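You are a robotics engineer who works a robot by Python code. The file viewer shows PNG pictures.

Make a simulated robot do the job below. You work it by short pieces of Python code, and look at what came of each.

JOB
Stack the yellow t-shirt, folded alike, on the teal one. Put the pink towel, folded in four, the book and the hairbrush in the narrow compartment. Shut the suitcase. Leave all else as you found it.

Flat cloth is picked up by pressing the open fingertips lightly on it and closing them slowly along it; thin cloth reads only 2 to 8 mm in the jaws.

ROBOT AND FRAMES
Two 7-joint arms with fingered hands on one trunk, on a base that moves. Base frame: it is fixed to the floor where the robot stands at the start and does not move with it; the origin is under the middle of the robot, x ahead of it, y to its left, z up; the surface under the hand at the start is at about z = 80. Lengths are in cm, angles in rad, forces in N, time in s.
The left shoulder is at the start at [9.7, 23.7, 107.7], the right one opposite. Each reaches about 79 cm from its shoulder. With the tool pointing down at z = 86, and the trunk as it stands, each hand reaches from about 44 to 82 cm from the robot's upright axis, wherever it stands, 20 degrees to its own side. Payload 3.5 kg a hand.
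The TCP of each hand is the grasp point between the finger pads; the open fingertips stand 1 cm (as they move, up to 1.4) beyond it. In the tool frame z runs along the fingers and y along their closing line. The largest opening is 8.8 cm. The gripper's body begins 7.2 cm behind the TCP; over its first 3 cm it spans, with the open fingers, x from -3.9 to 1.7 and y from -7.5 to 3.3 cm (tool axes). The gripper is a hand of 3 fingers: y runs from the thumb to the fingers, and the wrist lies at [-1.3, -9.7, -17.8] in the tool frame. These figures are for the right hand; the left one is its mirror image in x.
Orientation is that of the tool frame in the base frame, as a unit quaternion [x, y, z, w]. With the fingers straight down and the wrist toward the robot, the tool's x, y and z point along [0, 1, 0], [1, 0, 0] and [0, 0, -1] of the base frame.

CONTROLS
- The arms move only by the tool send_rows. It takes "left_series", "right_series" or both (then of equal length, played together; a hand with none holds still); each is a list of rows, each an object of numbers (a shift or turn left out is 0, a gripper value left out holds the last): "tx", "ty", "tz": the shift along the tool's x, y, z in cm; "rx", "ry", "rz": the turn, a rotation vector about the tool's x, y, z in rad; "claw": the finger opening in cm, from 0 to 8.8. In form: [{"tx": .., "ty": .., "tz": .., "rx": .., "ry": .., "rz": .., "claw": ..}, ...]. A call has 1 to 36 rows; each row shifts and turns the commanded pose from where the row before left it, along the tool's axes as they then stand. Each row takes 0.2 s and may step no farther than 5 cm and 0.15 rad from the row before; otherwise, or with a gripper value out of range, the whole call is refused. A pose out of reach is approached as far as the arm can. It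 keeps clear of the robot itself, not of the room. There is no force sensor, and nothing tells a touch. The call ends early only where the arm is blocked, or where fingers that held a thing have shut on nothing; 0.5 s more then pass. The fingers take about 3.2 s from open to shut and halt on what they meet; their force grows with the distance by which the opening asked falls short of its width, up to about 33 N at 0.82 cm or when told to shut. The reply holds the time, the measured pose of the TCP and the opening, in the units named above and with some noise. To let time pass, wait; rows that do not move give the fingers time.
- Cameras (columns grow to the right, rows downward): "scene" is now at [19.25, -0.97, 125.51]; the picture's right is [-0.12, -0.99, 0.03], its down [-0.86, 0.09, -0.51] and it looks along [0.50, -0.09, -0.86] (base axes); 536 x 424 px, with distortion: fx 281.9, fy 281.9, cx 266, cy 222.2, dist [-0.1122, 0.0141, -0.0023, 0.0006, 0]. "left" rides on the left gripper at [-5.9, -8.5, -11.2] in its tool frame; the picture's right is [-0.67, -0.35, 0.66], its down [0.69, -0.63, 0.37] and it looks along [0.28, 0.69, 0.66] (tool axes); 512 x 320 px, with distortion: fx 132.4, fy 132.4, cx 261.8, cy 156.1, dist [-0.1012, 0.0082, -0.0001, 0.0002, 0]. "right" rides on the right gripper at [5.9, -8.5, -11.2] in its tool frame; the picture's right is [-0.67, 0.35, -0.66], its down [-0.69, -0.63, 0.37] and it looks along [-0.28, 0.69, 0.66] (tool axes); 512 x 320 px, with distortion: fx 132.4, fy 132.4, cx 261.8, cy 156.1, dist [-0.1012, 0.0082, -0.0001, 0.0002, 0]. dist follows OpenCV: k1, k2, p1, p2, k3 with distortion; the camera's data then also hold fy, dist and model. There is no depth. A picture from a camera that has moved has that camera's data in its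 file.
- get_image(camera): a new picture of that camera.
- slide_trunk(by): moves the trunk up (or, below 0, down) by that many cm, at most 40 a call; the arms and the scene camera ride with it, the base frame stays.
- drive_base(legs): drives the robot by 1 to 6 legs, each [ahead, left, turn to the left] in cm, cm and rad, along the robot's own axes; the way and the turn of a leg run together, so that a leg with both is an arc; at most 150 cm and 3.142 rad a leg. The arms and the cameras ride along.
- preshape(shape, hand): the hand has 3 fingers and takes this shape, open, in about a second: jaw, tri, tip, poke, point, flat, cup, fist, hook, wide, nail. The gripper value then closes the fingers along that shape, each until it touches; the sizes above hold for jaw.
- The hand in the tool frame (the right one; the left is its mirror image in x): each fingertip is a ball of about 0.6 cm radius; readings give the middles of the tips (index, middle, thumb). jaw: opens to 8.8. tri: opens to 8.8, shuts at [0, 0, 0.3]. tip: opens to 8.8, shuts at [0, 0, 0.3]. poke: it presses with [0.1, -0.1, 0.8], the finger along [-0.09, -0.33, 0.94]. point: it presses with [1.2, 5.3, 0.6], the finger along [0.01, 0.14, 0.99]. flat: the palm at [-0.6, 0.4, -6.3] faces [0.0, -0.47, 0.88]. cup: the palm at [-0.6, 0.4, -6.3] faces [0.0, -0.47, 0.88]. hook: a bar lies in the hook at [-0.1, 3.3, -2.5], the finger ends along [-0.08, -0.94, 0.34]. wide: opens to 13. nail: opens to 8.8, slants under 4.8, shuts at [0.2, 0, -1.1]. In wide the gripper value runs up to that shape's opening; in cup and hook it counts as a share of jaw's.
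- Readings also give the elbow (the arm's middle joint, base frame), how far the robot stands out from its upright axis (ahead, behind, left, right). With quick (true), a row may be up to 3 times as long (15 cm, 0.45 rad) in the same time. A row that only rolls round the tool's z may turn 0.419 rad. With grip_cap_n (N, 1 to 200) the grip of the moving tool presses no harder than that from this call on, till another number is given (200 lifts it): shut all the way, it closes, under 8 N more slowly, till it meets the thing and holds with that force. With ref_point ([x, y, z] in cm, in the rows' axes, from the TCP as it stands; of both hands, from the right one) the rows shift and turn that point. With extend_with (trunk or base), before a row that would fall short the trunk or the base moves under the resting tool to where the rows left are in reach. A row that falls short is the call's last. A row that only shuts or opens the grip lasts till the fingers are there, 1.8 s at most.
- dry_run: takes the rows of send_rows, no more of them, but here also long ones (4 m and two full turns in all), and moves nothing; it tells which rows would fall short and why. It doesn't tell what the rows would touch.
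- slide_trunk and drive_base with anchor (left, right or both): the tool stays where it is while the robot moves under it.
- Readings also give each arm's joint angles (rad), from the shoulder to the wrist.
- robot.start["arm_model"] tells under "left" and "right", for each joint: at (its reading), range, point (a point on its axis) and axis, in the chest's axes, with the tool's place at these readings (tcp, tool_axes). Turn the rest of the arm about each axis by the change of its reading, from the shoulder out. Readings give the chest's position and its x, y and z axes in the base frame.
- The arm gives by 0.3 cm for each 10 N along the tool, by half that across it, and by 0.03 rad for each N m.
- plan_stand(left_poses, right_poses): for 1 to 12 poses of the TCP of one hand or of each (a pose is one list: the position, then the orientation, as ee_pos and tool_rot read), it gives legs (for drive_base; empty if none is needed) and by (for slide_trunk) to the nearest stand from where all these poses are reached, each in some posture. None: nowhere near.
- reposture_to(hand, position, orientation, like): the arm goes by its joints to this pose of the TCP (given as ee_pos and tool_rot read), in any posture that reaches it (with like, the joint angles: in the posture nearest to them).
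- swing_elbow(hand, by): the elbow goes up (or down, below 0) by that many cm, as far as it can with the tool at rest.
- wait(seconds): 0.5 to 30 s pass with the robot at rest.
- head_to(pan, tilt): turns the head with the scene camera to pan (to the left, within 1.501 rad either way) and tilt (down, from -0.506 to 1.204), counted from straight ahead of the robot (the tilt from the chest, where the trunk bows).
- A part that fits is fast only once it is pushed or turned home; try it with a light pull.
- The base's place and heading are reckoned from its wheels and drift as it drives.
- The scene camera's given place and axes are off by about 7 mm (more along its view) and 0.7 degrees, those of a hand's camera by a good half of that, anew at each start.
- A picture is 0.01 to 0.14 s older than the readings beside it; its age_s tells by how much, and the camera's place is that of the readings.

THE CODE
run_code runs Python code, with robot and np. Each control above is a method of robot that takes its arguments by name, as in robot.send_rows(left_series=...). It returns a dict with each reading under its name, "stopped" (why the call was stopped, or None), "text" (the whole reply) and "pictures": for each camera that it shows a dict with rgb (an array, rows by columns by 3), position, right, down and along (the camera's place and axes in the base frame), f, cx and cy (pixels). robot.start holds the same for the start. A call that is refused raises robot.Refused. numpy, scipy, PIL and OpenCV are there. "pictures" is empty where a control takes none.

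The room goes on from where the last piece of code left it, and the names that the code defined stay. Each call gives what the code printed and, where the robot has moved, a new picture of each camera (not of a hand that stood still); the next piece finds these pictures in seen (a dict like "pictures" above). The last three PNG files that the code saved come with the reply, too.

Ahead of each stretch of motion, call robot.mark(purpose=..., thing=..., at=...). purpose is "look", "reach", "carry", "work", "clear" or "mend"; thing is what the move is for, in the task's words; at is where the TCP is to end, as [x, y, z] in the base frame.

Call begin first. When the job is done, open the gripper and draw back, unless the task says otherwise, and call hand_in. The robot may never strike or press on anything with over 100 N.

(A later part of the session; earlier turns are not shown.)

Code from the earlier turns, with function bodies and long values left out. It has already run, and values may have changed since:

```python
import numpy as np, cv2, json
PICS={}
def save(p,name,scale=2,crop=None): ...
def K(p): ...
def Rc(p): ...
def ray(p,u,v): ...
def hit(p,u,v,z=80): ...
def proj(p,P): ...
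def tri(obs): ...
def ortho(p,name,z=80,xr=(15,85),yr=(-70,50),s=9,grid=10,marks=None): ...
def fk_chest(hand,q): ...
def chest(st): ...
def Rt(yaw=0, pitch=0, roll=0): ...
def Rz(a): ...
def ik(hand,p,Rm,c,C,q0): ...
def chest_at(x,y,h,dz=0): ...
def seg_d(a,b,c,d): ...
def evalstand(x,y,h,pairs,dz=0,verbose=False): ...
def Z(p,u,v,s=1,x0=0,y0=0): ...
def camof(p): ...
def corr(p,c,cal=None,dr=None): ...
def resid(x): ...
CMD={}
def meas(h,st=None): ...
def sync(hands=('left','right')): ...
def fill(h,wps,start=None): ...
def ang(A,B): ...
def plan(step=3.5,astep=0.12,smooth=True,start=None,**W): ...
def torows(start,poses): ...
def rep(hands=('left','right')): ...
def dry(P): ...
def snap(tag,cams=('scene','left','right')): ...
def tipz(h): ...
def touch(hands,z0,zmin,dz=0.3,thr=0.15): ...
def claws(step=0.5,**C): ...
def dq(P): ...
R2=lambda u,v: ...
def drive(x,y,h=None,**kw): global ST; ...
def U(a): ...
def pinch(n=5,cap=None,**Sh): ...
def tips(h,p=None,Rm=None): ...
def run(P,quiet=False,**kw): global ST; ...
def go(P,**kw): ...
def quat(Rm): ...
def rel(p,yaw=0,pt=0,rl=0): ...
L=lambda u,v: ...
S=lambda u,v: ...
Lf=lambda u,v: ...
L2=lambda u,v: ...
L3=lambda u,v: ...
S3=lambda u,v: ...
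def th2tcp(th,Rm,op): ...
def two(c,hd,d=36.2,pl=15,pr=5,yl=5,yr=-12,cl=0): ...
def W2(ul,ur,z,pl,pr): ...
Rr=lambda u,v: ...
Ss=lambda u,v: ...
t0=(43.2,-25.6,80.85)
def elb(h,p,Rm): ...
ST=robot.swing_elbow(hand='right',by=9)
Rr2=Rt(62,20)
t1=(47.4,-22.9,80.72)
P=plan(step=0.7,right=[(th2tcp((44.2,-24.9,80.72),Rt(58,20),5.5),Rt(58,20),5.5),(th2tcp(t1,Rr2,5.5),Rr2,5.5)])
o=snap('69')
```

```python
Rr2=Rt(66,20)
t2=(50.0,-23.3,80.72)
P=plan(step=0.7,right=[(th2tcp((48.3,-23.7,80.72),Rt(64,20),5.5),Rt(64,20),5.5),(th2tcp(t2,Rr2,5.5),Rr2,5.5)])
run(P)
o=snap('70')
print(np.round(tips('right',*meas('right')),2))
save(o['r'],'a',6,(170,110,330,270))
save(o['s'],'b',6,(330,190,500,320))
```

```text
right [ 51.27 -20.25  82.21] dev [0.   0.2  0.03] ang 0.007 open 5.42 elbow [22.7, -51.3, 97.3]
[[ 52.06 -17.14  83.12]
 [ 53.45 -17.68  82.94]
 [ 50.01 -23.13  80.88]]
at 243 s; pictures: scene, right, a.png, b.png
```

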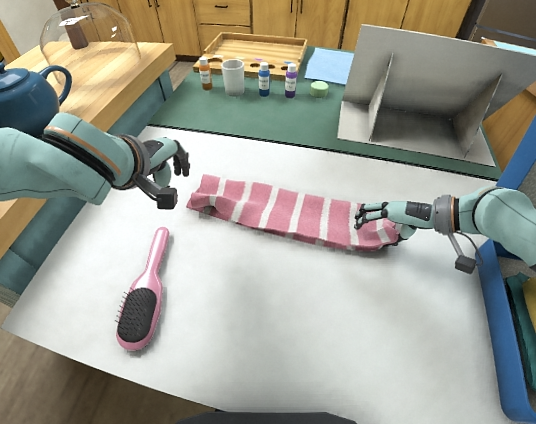

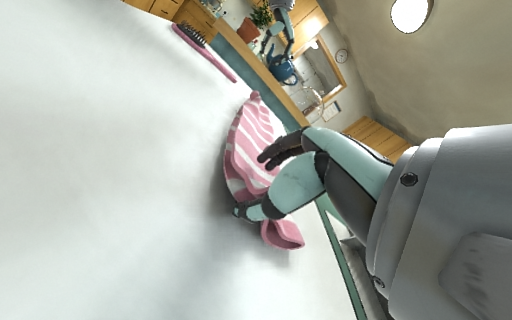

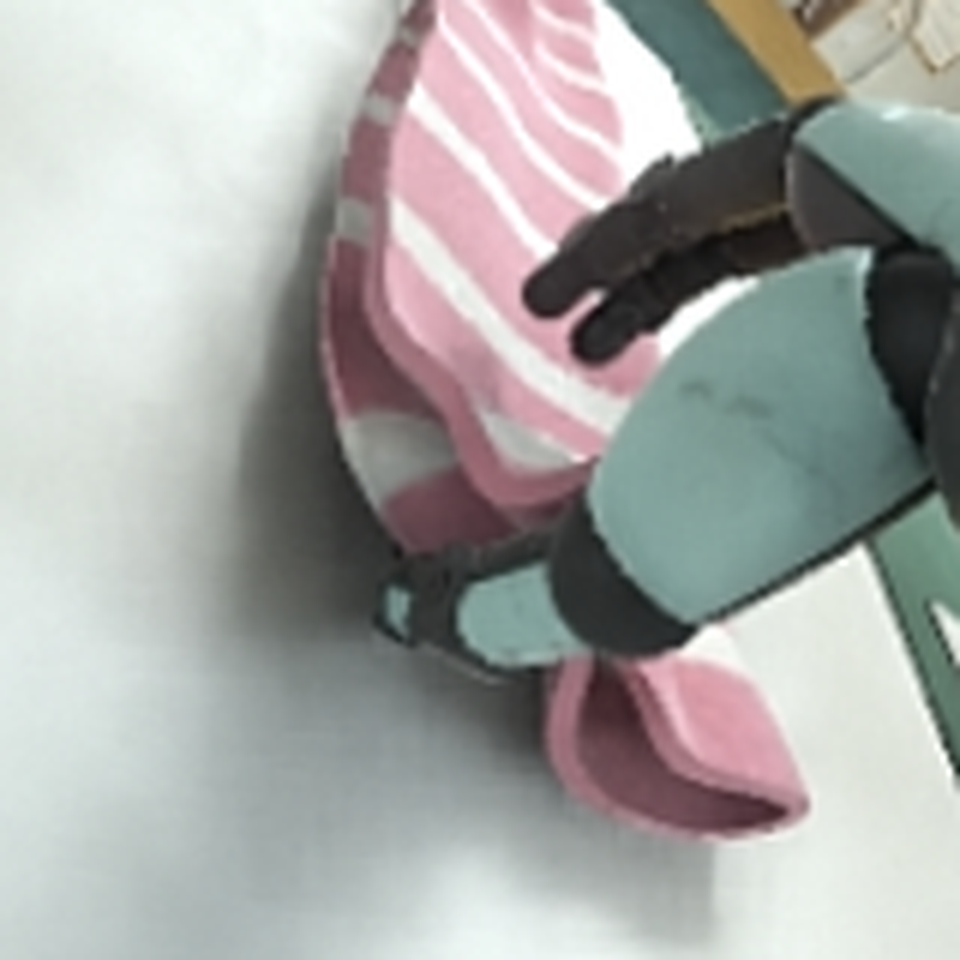

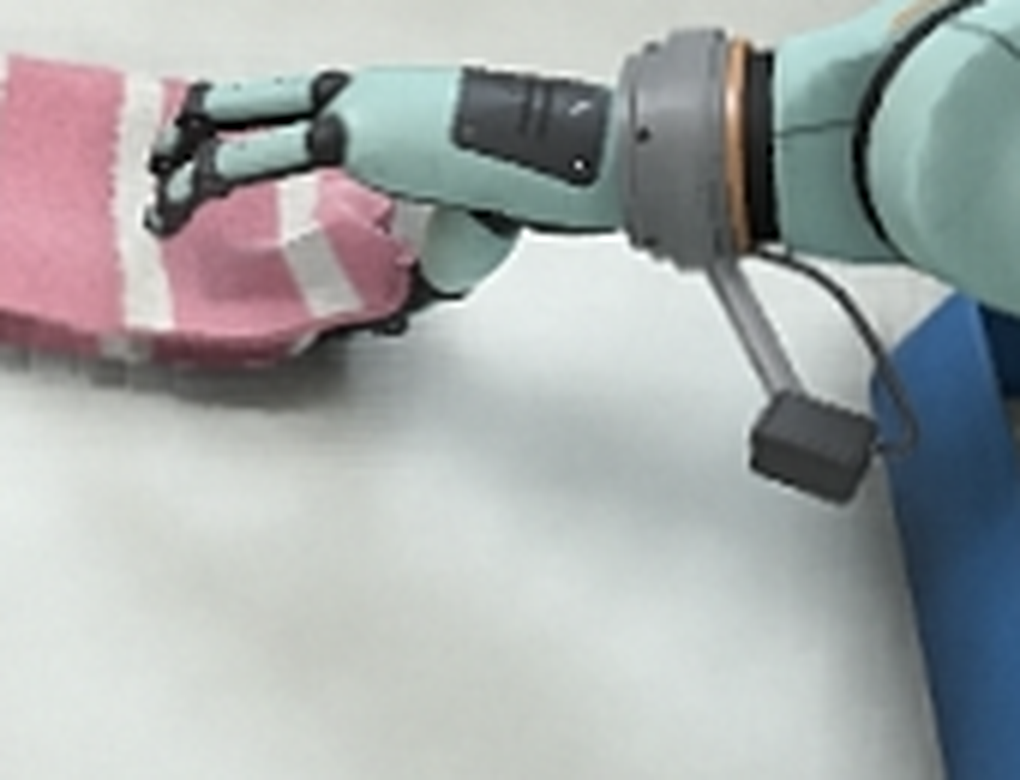

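```python
robot.mark(purpose='work',thing='pink towel',at=[48,-22,81.8])
Rr2=Rt(62,20)
P=plan(step=0.8,right=[(th2tcp((47.6,-22.7,80.8),Rr2,5.0),Rr2,5.0)])
n=9
for i in range(1,n+1):
    f=i/n;op=5.0*(1-f)
    th=np.array([47.6,-22.7,80.8])+np.array([0.3,0.7,0.45])*min(1,f*1.3)
    P['right'].append((th2tcp(th,Rr2,op),Rr2,op))
P['right']+=[P['right'][-1]]*3
run(P,grip_cap_n=20)
print(ST['right_fingertips'])
P=plan(step=1.0,right=[(CMD['right'][0]+[0.3,0.8,3.5],Rr2,0)])
run(P)
o=snap('71')
save(o['r'],'a',6,(170,110,330,270))
save(o['s'],'b',6,(330,190,500,320))
```

```text
right [ 48.24 -21.3   81.79] dev [0.09 0.23 0.03] ang 0.003 open 0.62 elbow [19.61, -53.0, 98.9]
[[0.33, 0.79, 0.28], [-0.89, 1.01, 0.31], [-0.1, -0.76, 0.14]]
right [ 48.51 -20.5   85.28] dev [0.06 0.23 0.02] ang 0.003 open 0.55 elbow [20.5, -53.3, 100.9]
at 247 s; pictures: scene, right, a.png, b.png
```

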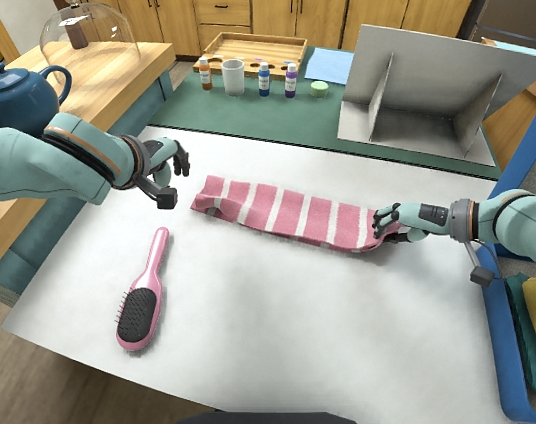

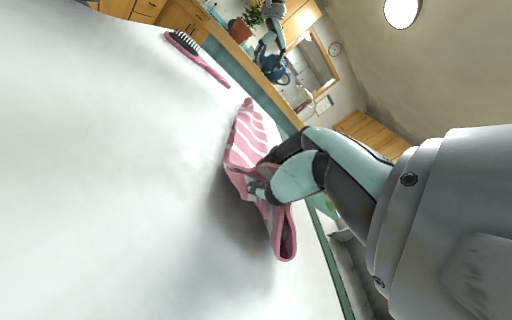

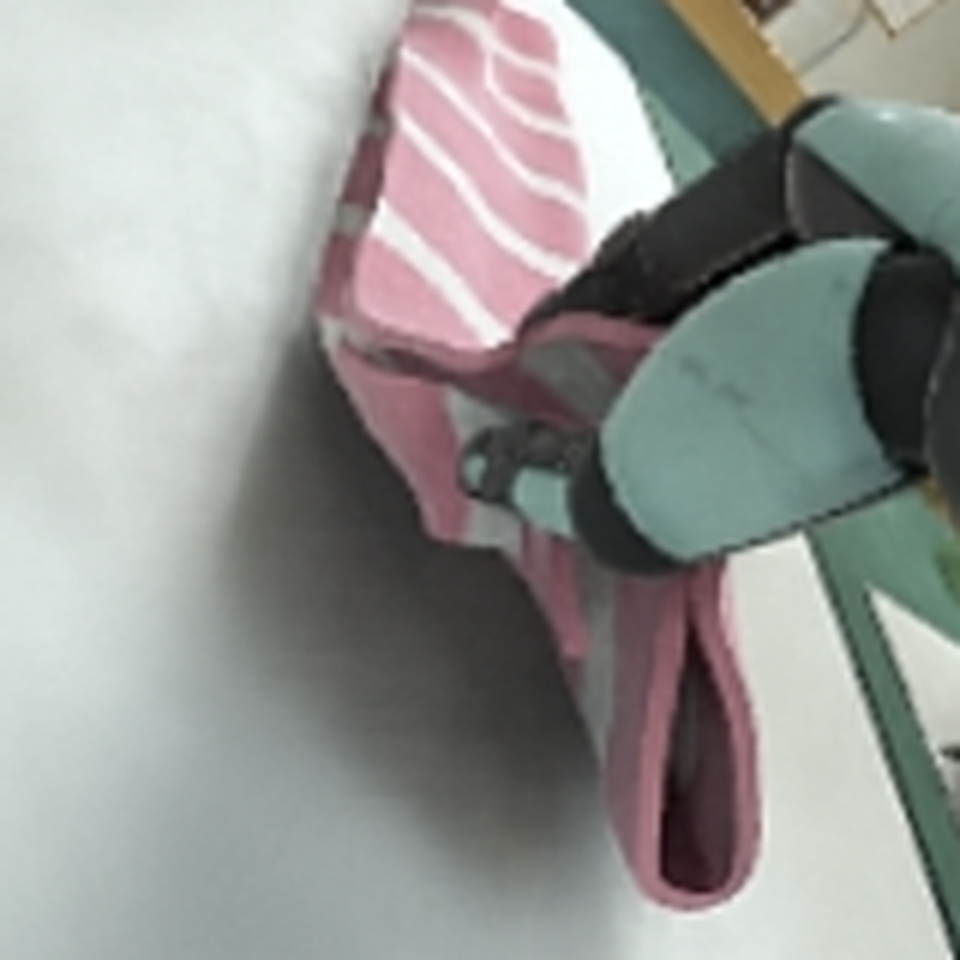

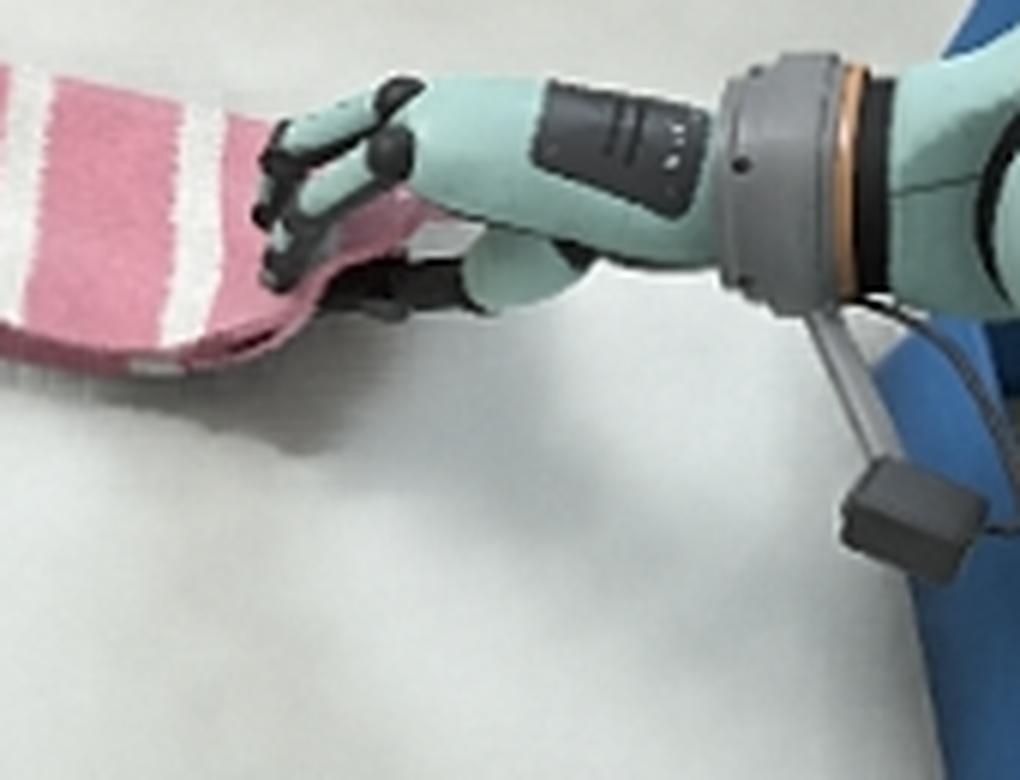

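```python
ortho(o['s'],'a',81.2,(40,72),(-35,25),16,5)
A0=CMD['right'][0].copy();B0=np.array([57.4,11.8,83.5])
def arc(f,h=12.5):
    th=np.pi*f;c=(1-np.cos(th))/2
    p=A0*(1-c)+B0*c;p[2]+=h*np.sin(th)*0.9;return p
W=[(arc(0.25),Rt(66,18),0),(arc(0.5),Rt(70,5),0),(arc(0.75),Rt(72,-8),0),(B0+[0,0,1.5],Rt(72,-12),0)]
pl=CMD['left'][0]
WL=[(pl+[-3,5,3],Rt(-5,10),3.4),(pl+[-7,11,6],Rt(0,10),3.4),(pl+[-8,13,7],Rt(0,10),3.4),(pl+[-8,13,7],Rt(0,10),3.4)]
P=plan(step=2.2,right=W,left=WL)
print([np.round(w[0],1) for w in W]);print(dq(P))
```

```text
[array([ 49.8, -16. ,  93. ]), array([52.9, -4.5, 95.6]), array([56.1,  7. , 91.7]), array([57.4, 11.8, 85. ])]
every row is in reach
at 247 s; pictures: scene, a.png
```

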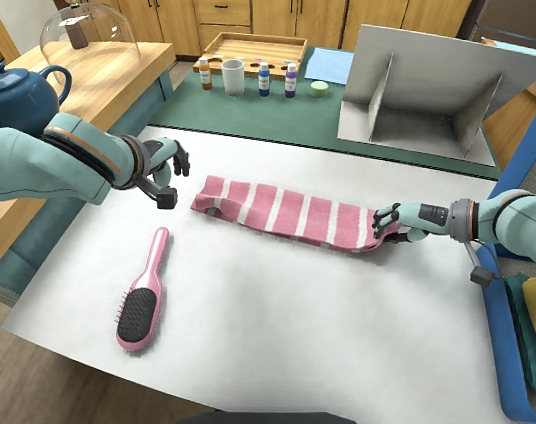

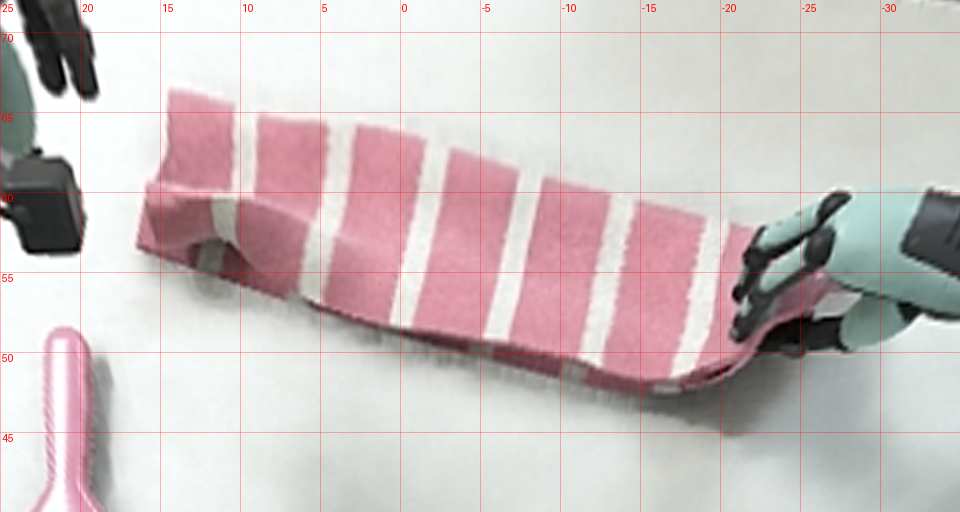

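```python
robot.mark(purpose='work',thing='pink towel',at=[57.4,11.8,83.5])
W[-1]=(np.array([57,10,87.0]),Rt(72,-12),0)
P=plan(step=2.2,right=W,left=WL)
run(P)
o=snap('72')
save(o['s'],'a',5,(150,110,370,290))
save(o['r'],'b',3,(60,40,360,320))
save(o['l'],'c',4,(220,40,460,240))
```

```text
right [56.94 10.28 87.01] dev [-0.06  0.28  0.01] ang 0.006 open 0.2 elbow [41.6, -20.6, 105.3]
left [ 44.13  27.79 100.41] dev [-0.13  0.12  0.01] ang 0.005 open 3.4 elbow [12.2, 50.5, 118.4]
at 252 s; pictures: scene, right, left, a.png, b.png, c.png
```

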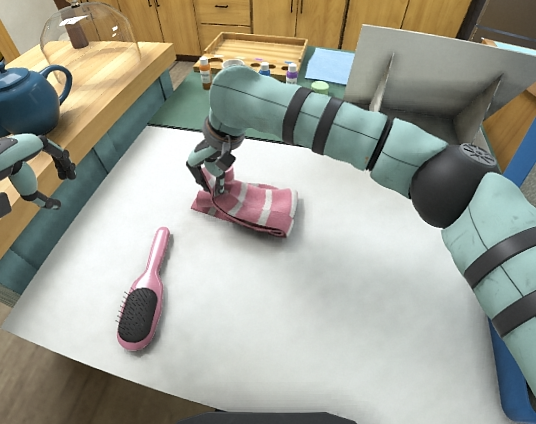

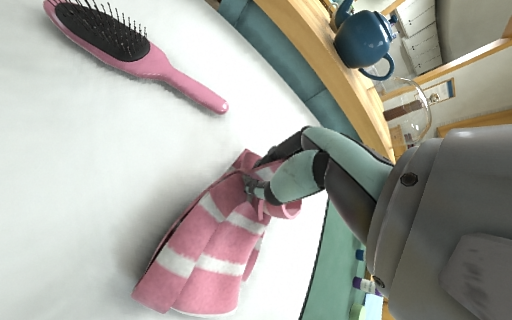

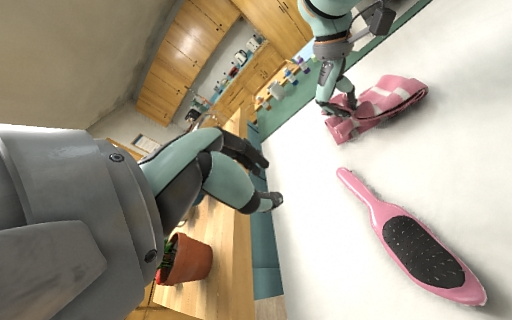

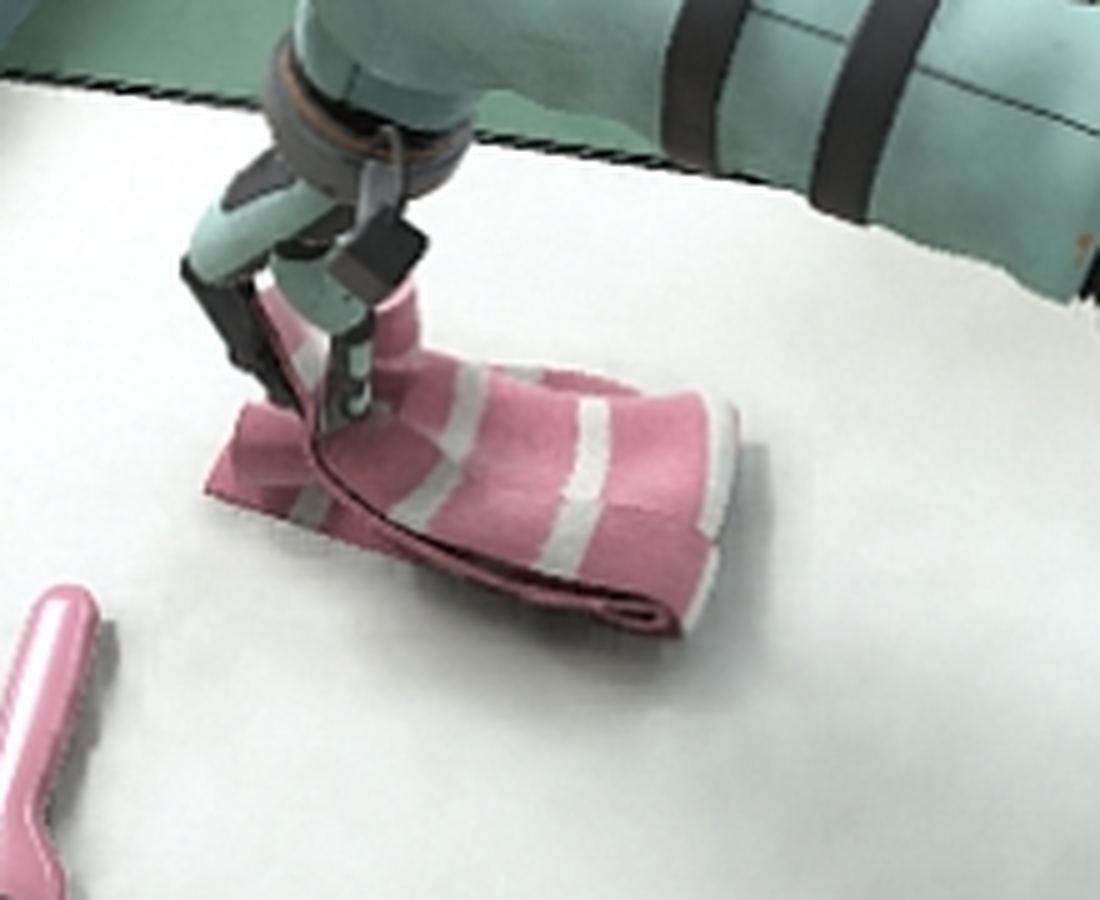

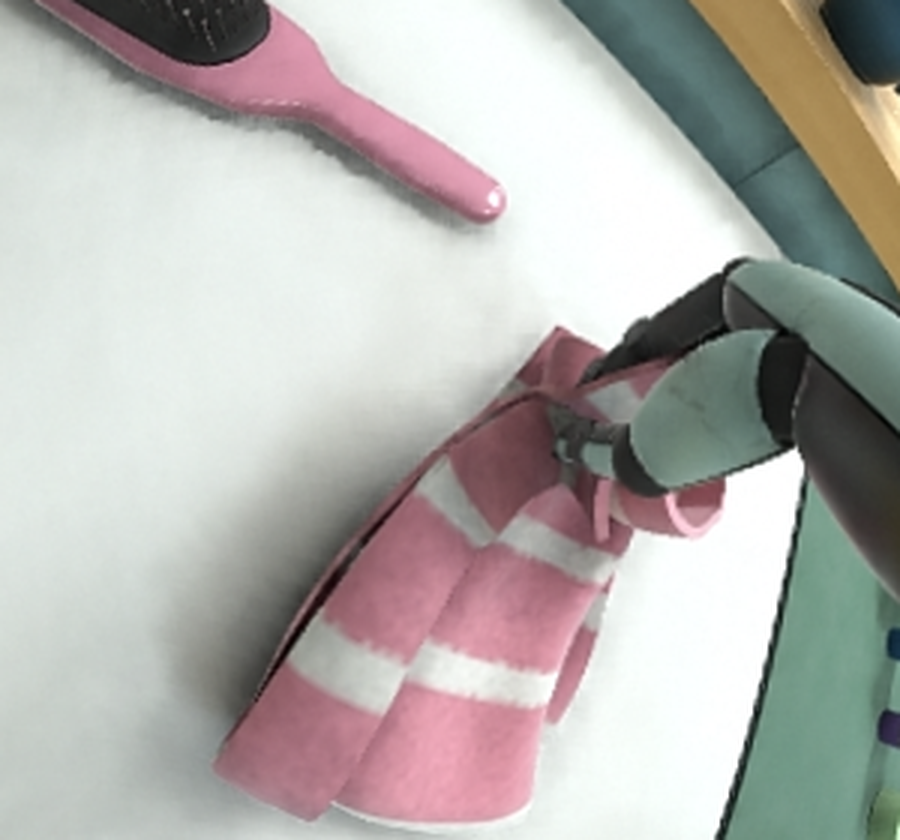

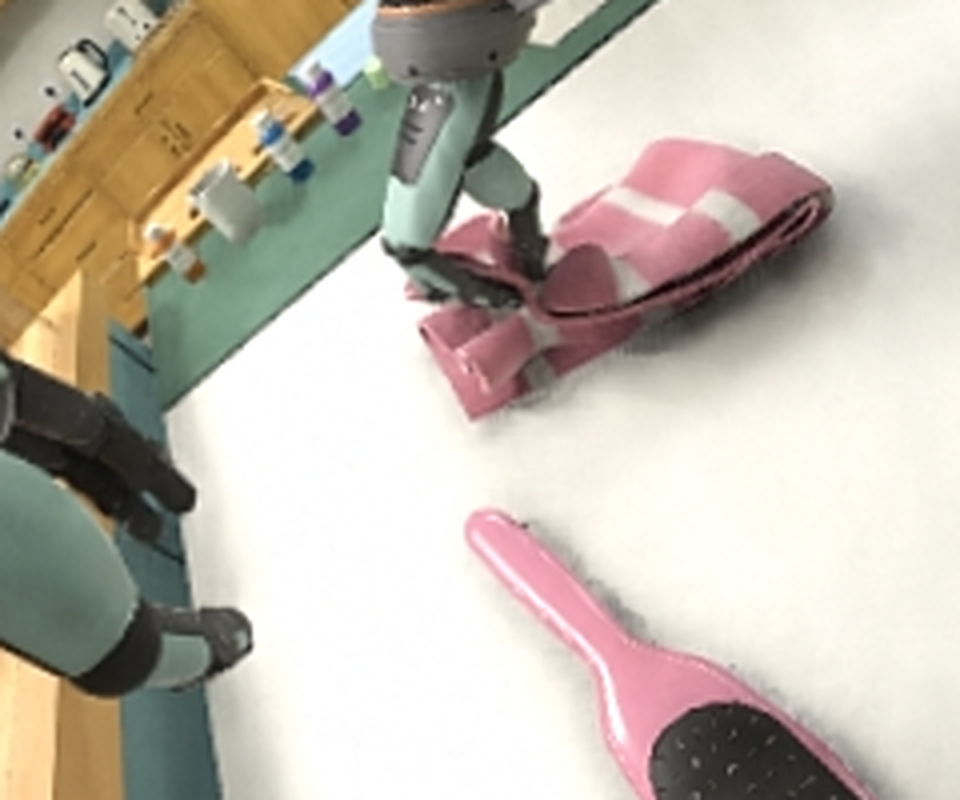

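```python
Rr3=Rt(74,-20)
P=plan(step=1.0,right=[((57.7,11.8,84.3),Rr3,0)])
print(dq(P))
go(P)
o=snap('73')
save(o['s'],'a',5,(150,110,370,290))
save(o['l'],'c',7,(300,60,440,170))
```

```text
every row is in reach
right [57.69 12.06 84.33] dev [-0.01  0.26  0.03] ang 0.002 open 0.22 elbow [39.8, -13.8, 105.3]
at 254 s; pictures: scene, right, a.png, c.png
```

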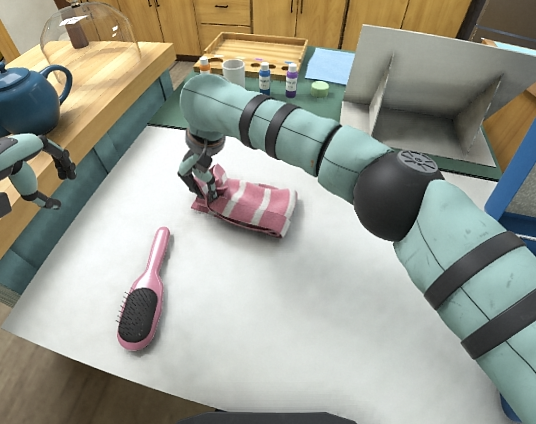

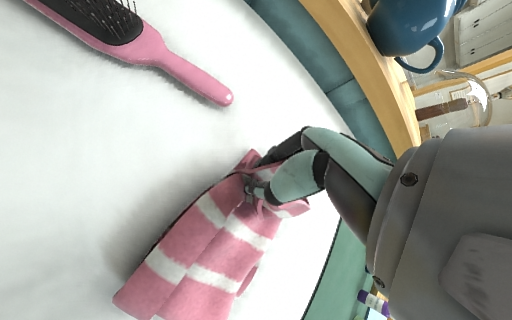

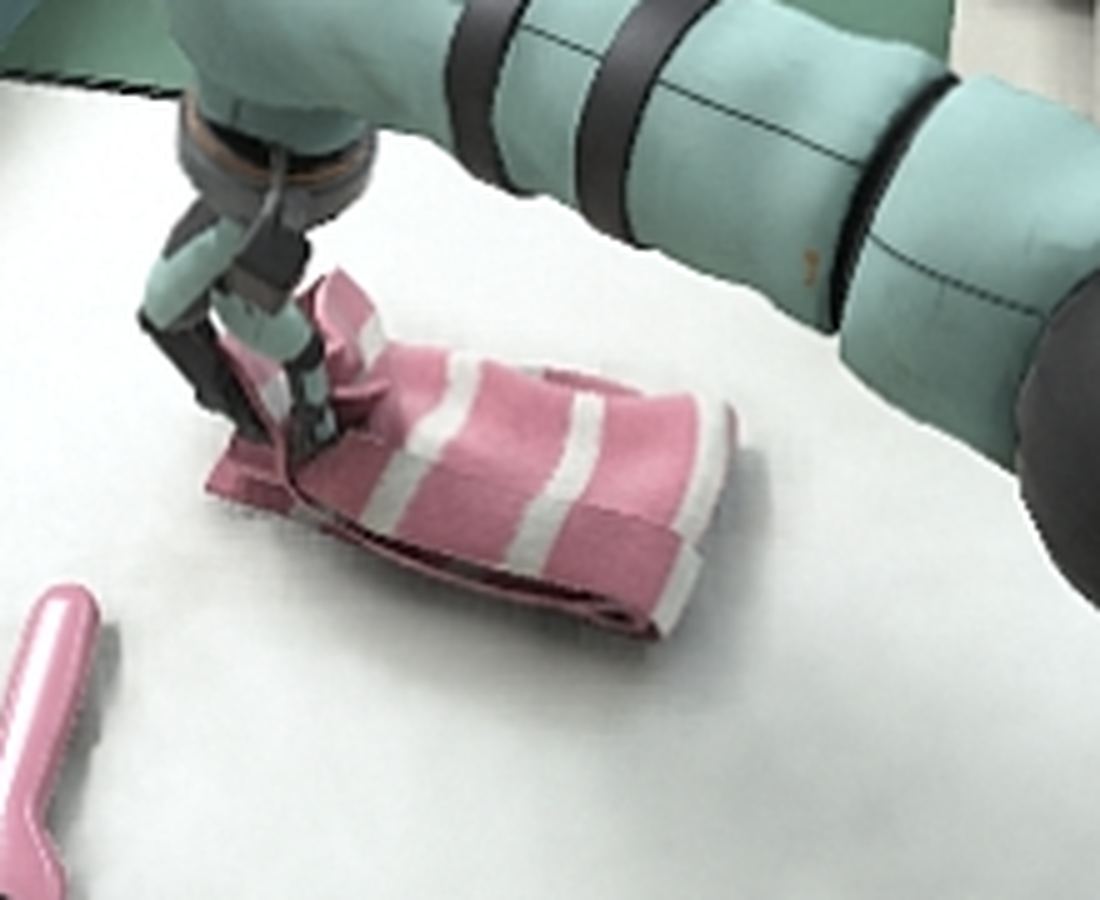

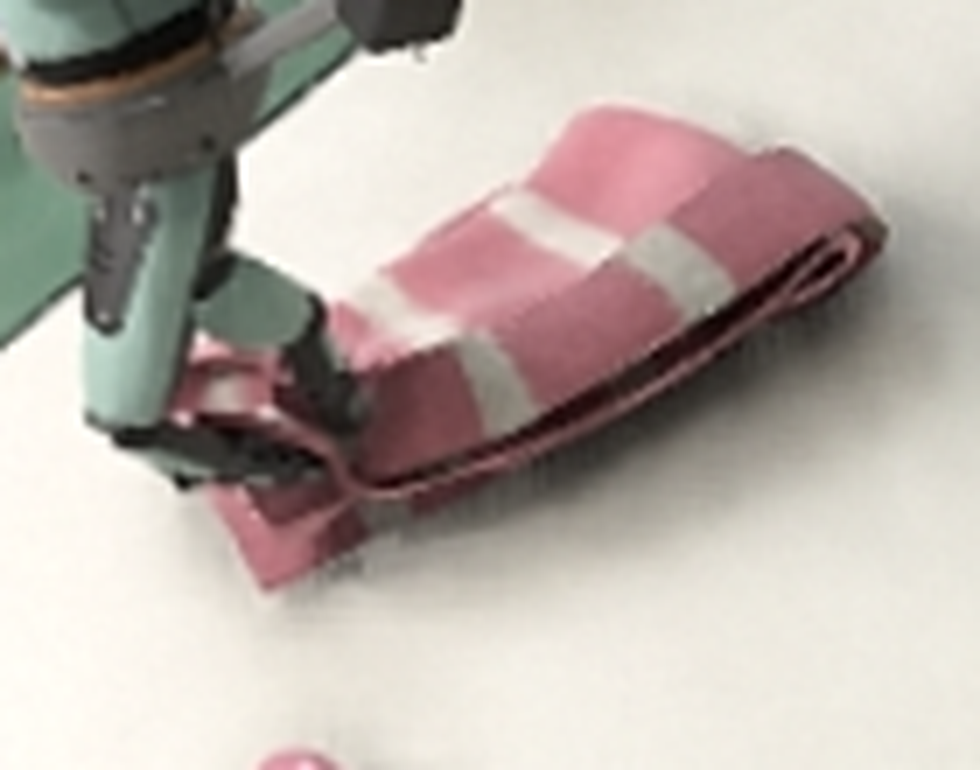

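```python
robot.mark(purpose='clear',thing='pink towel',at=[57,13,93])
a=np.array([np.cos(np.radians(74)),np.sin(np.radians(74)),0]);p0=CMD['right'][0].copy()
P=plan(step=[0.6,0.3,1.0,2.5],smooth=False,right=[(p0-0.8*a,Rr3,0),(p0+0.9*a+[0,0,0.2],Rt(74,-15),3.6),(p0+5*a+[0,0,0.9],Rt(72,-5),3.6),(p0+2*a+[0,0,9],Rt(70,0),4.5)])
print(dq(P))
go(P)
o=snap('74')
save(o['s'],'a',5,(150,110,370,290))
save(o['r'],'b',3,(60,40,360,320))
save(o['l'],'c',7,(300,60,440,170))
```

```text
every row is in reach
right [58.14 13.96 93.27] dev [-0.11  0.24 -0.03] ang 0.006 open 4.31 elbow [41.8, -20.7, 107.3]
at 258 s; pictures: scene, right, a.png, b.png, c.png
```

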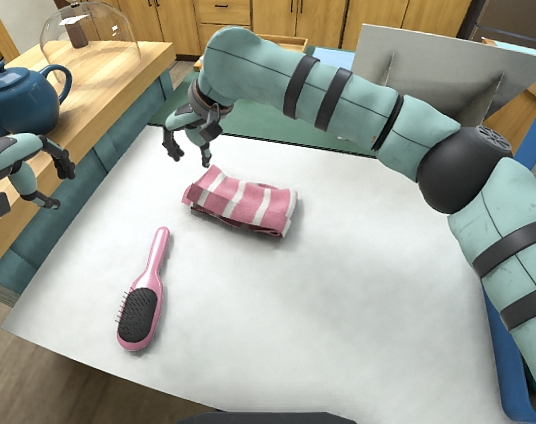

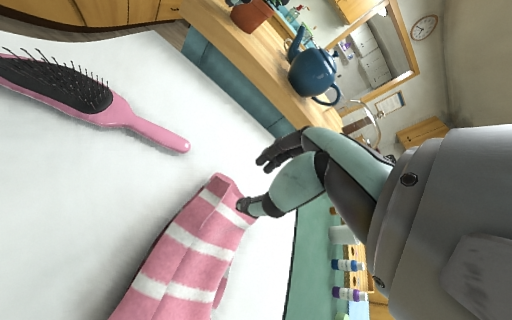

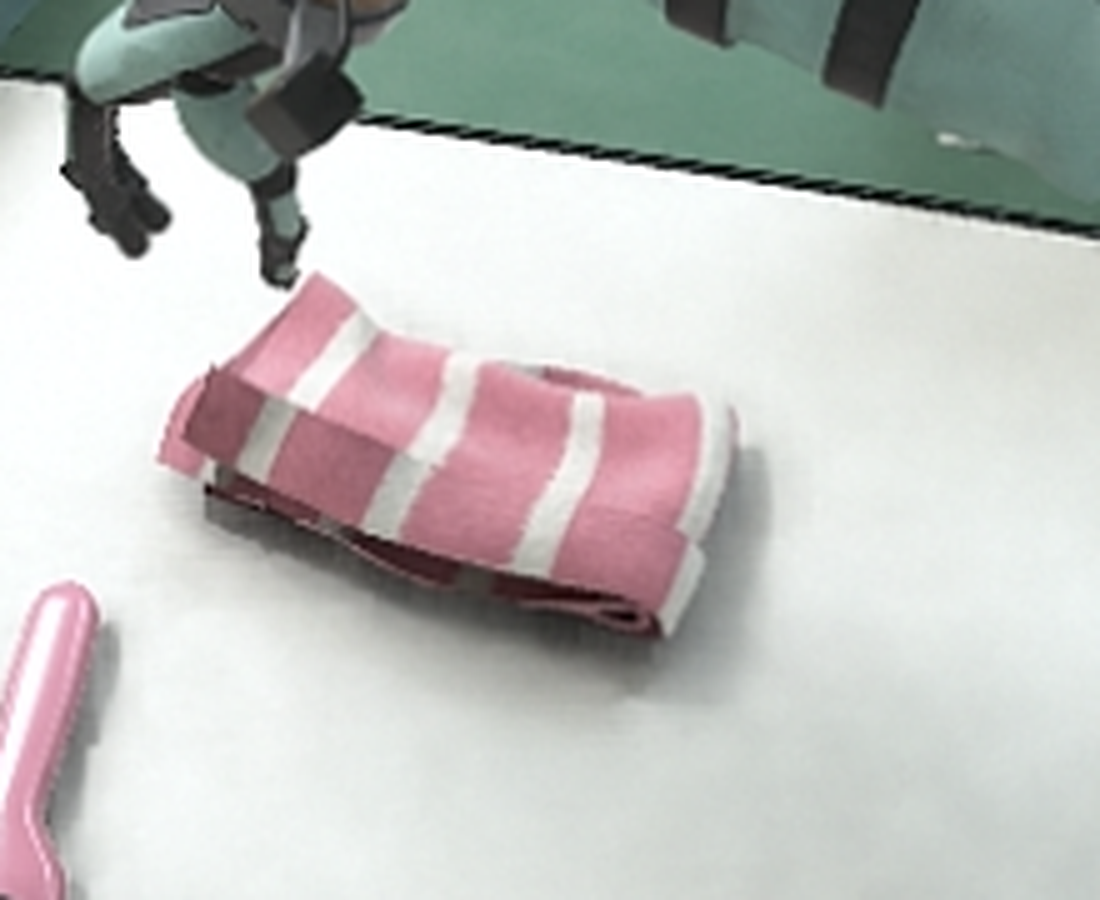

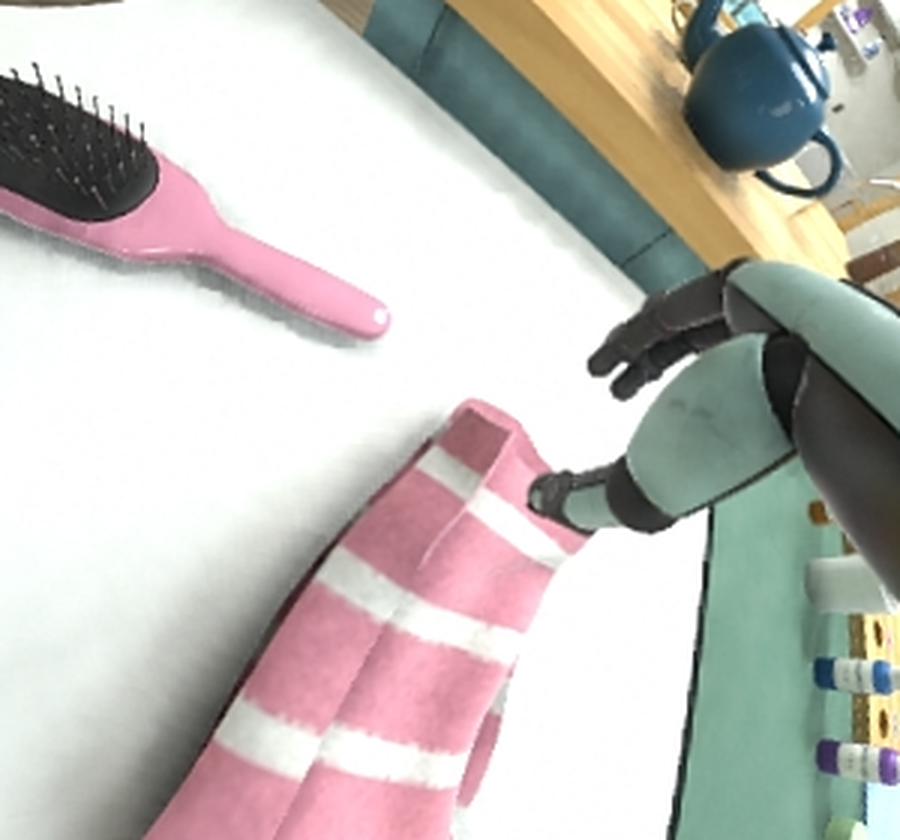

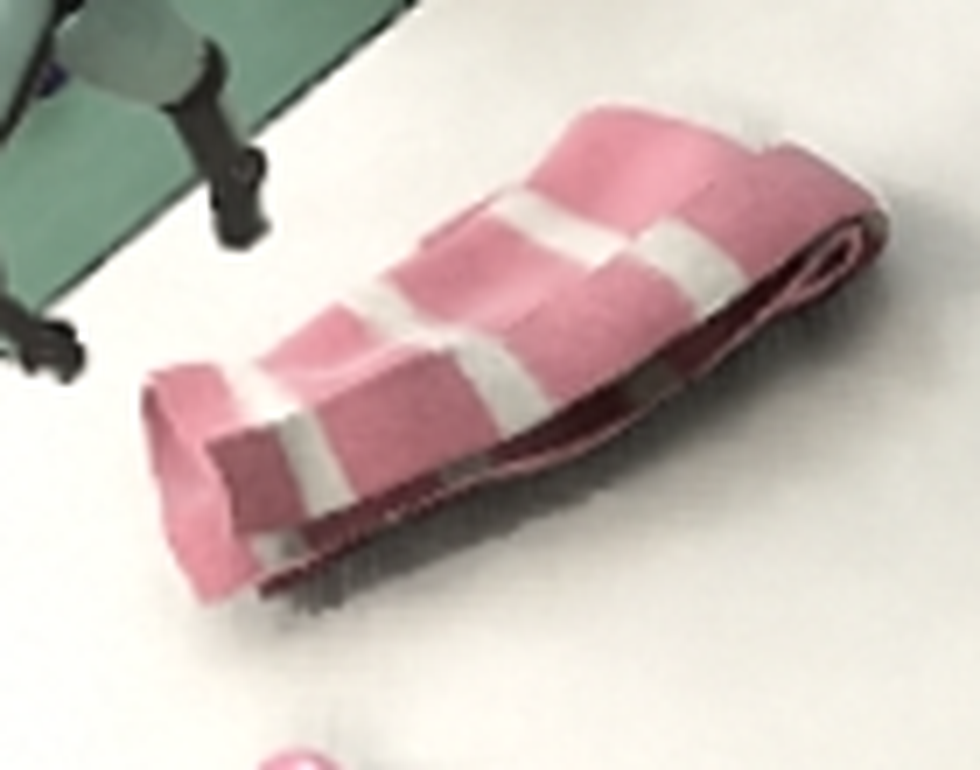

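```python
Ss=lambda u,v:Z(o['s'],u,v,5,150,110);Ll=lambda u,v:Z(o['l'],u,v,7,300,60)
print('near fold corner',tri([Ss(668,635),Ll(887,232)]))
print('ridge at fold',tri([Ss(690,532),Ll(775,150)]))
print('far fold',tri([Ss(715,395),Ll(610,105)]))
print('top near left',tri([Ss(158,462),Ll(200,602),Z(o['r'],465,398,3,60,40)]))
print('bottom near left',tri([Ss(207,490),Ll(262,595)]))
print('top far left',tri([Ss(318,272),Ll(150,372)]))
ortho(o['s'],'a',82,(42,72),(-15,25),22,5)
```

```text
near fold corner (array([49.47123336, -2.79565598, 82.35592769]), [0.3, 0.3])
ridge at fold (array([53.24406358, -3.52836616, 83.75890795]), [0.4, 0.4])
far fold (array([60.13952068, -4.57606413, 83.56765183]), [1.8, 1.5])
top near left (array([56.91532493, 18.0128213 , 82.48987127]), [0.9, 0.9, 2.0])
bottom near left (array([56.6093564 , 16.36373378, 81.15630702]), [0.0, 0.0])
top far left (array([65.7661263 , 12.56084121, 84.89074493]), [0.4, 0.3])
at 258 s; pictures: a.png
```

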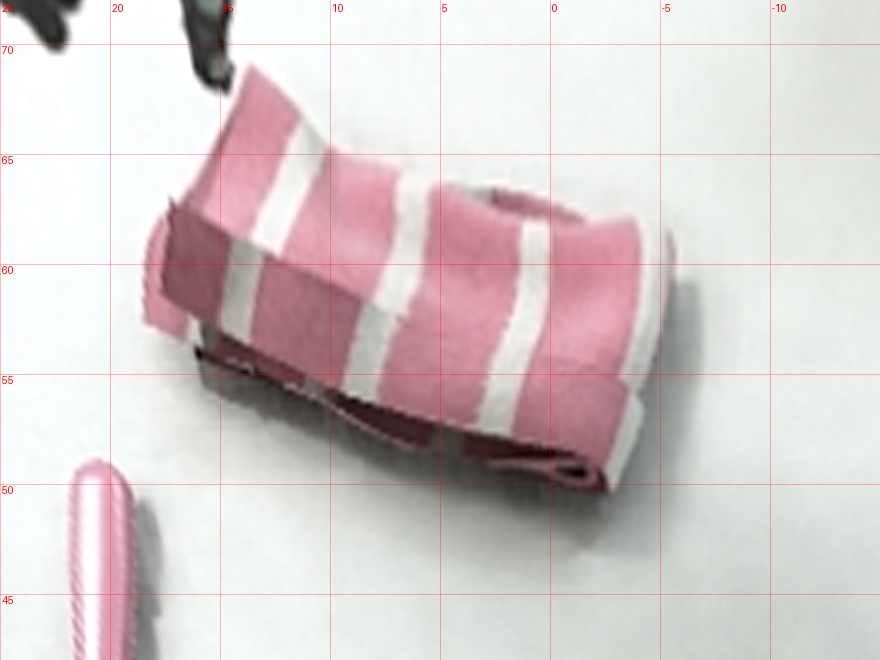

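```python
robot.mark(purpose='reach',thing='pink towel',at=[55.6,-1,82])
Rg=Rt(72,20)
t0=np.array([54.2,-6.6,80.8])
P=plan(step=[3,2.5,1.2],right=[(th2tcp(t0+[1,3,8],Rt(72,12),5.6),Rt(72,12),5.6),(th2tcp(t0+[0,0,3],Rg,6.2),Rg,6.2),(th2tcp(t0,Rg,6.2),Rg,6.2)])
go(P)
o=snap('75')
print(np.round(tips('right',*meas('right')),2))
save(o['s'],'a',5,(150,110,370,290))
save(o['r'],'b',5,(160,90,360,280))
```

```text
right [55.25 -3.09 82.44] dev [-0.02  0.23  0.07] ang 0.004 open 6.34 elbow [33.9, -40.6, 94.7]
[[55.94  0.49 83.35]
 [57.18  0.12 83.43]
 [54.35 -6.32 80.9 ]]
at 261 s; pictures: scene, right, a.png, b.png
```

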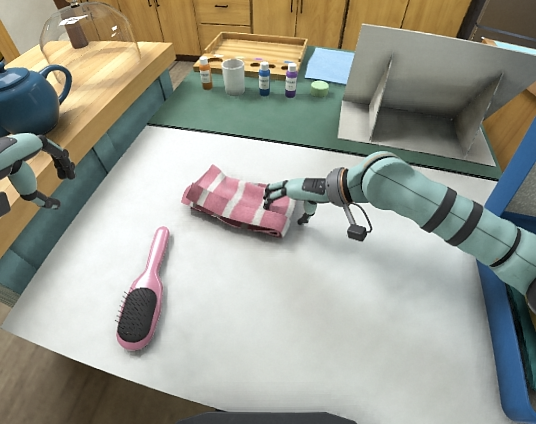

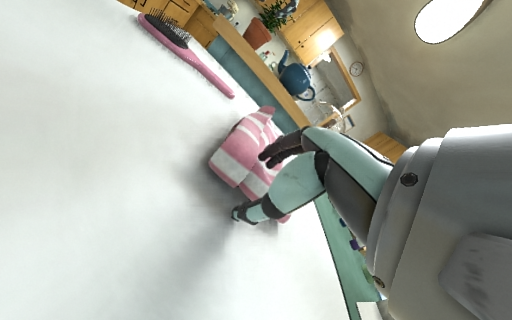

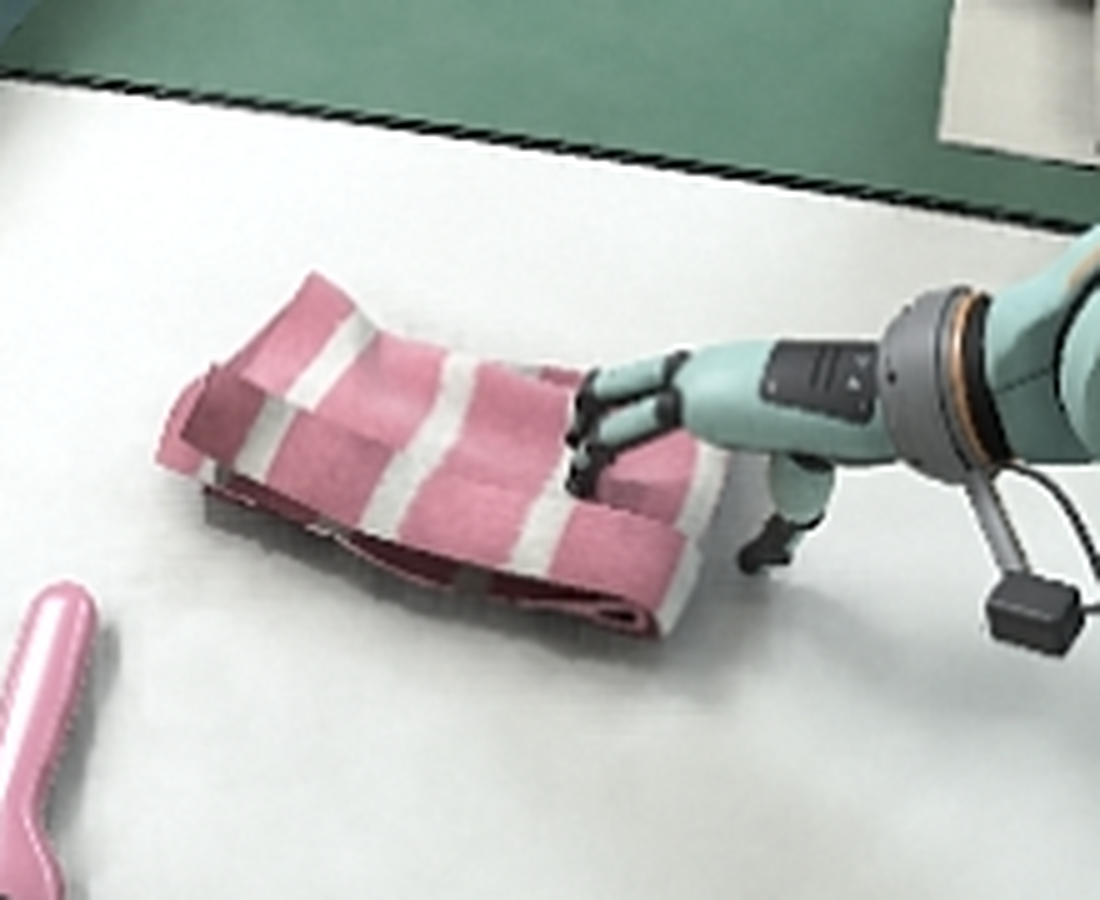

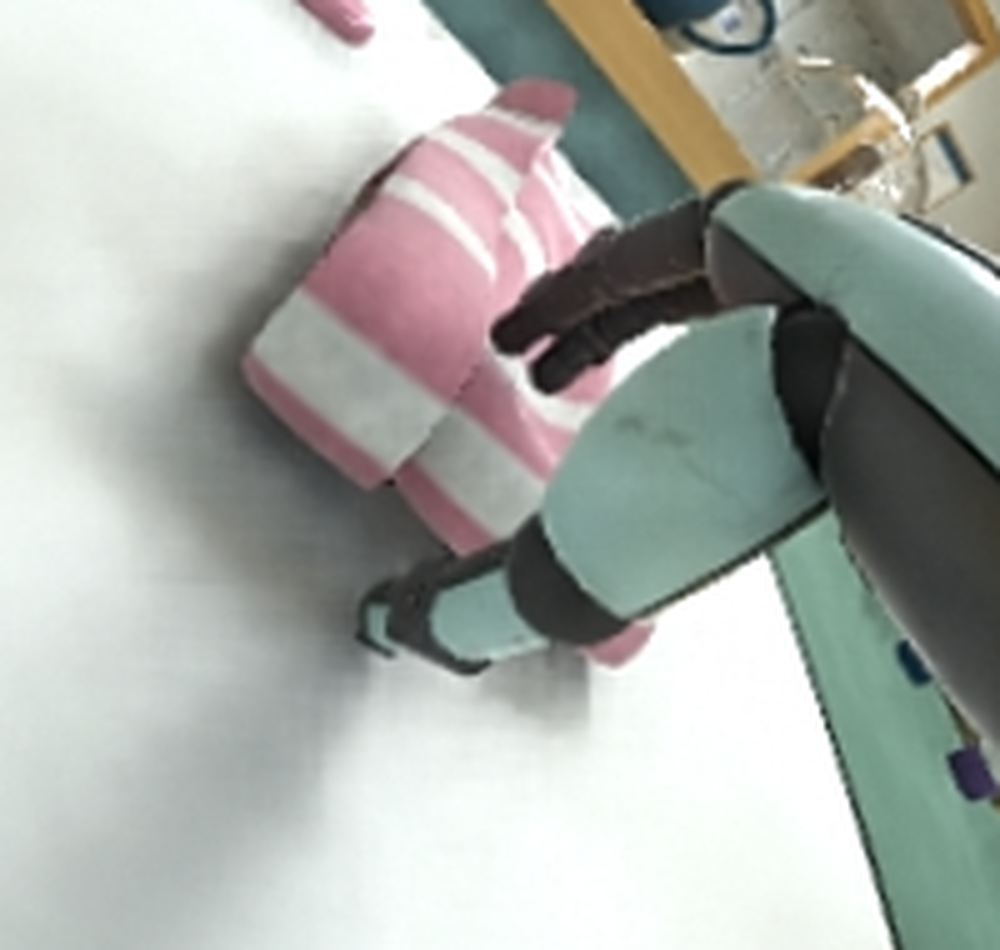

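```python
robot.mark(purpose='carry',thing='pink towel',at=[56,3,90])
a=np.array([np.cos(np.radians(72)),np.sin(np.radians(72)),0])
P={'right':[]};n=11
for i in range(1,n+1):
    f=i/n;op=6.2*(1-f)
    th=t0+a*5.2*min(1,f*1.15)+np.array([0,0,0.25*f])
    P['right'].append((th2tcp(th,Rg,op),Rg,op))
P['right']+=[P['right'][-1]]*3
run(P,grip_cap_n=20)
print(ST['right_fingertips'])
P=plan(step=1.3,right=[(CMD['right'][0]+a*1.5+[0,0,7],Rg,0)])
run(P)
o=snap('76')
save(o['s'],'a',5,(150,110,370,290))
save(o['r'],'b',5,(160,90,360,280))
save(o['l'],'c',7,(300,50,440,170))
```

```text
right [56.08 -0.85 81.98] dev [0.11 0.29 0.42] ang 0.006 open 0.58 elbow [34.9, -38.6, 94.2]
[[0.63, 0.73, 0.38], [-0.82, 0.89, 0.44], [-0.04, -1.18, 0.22]]
right [56.43  0.55 88.67] dev [-0.01  0.27  0.11] ang 0.004 open 0.49 elbow [37.0, -38.0, 98.0]
at 266 s; pictures: scene, right, a.png, b.png, c.png
```

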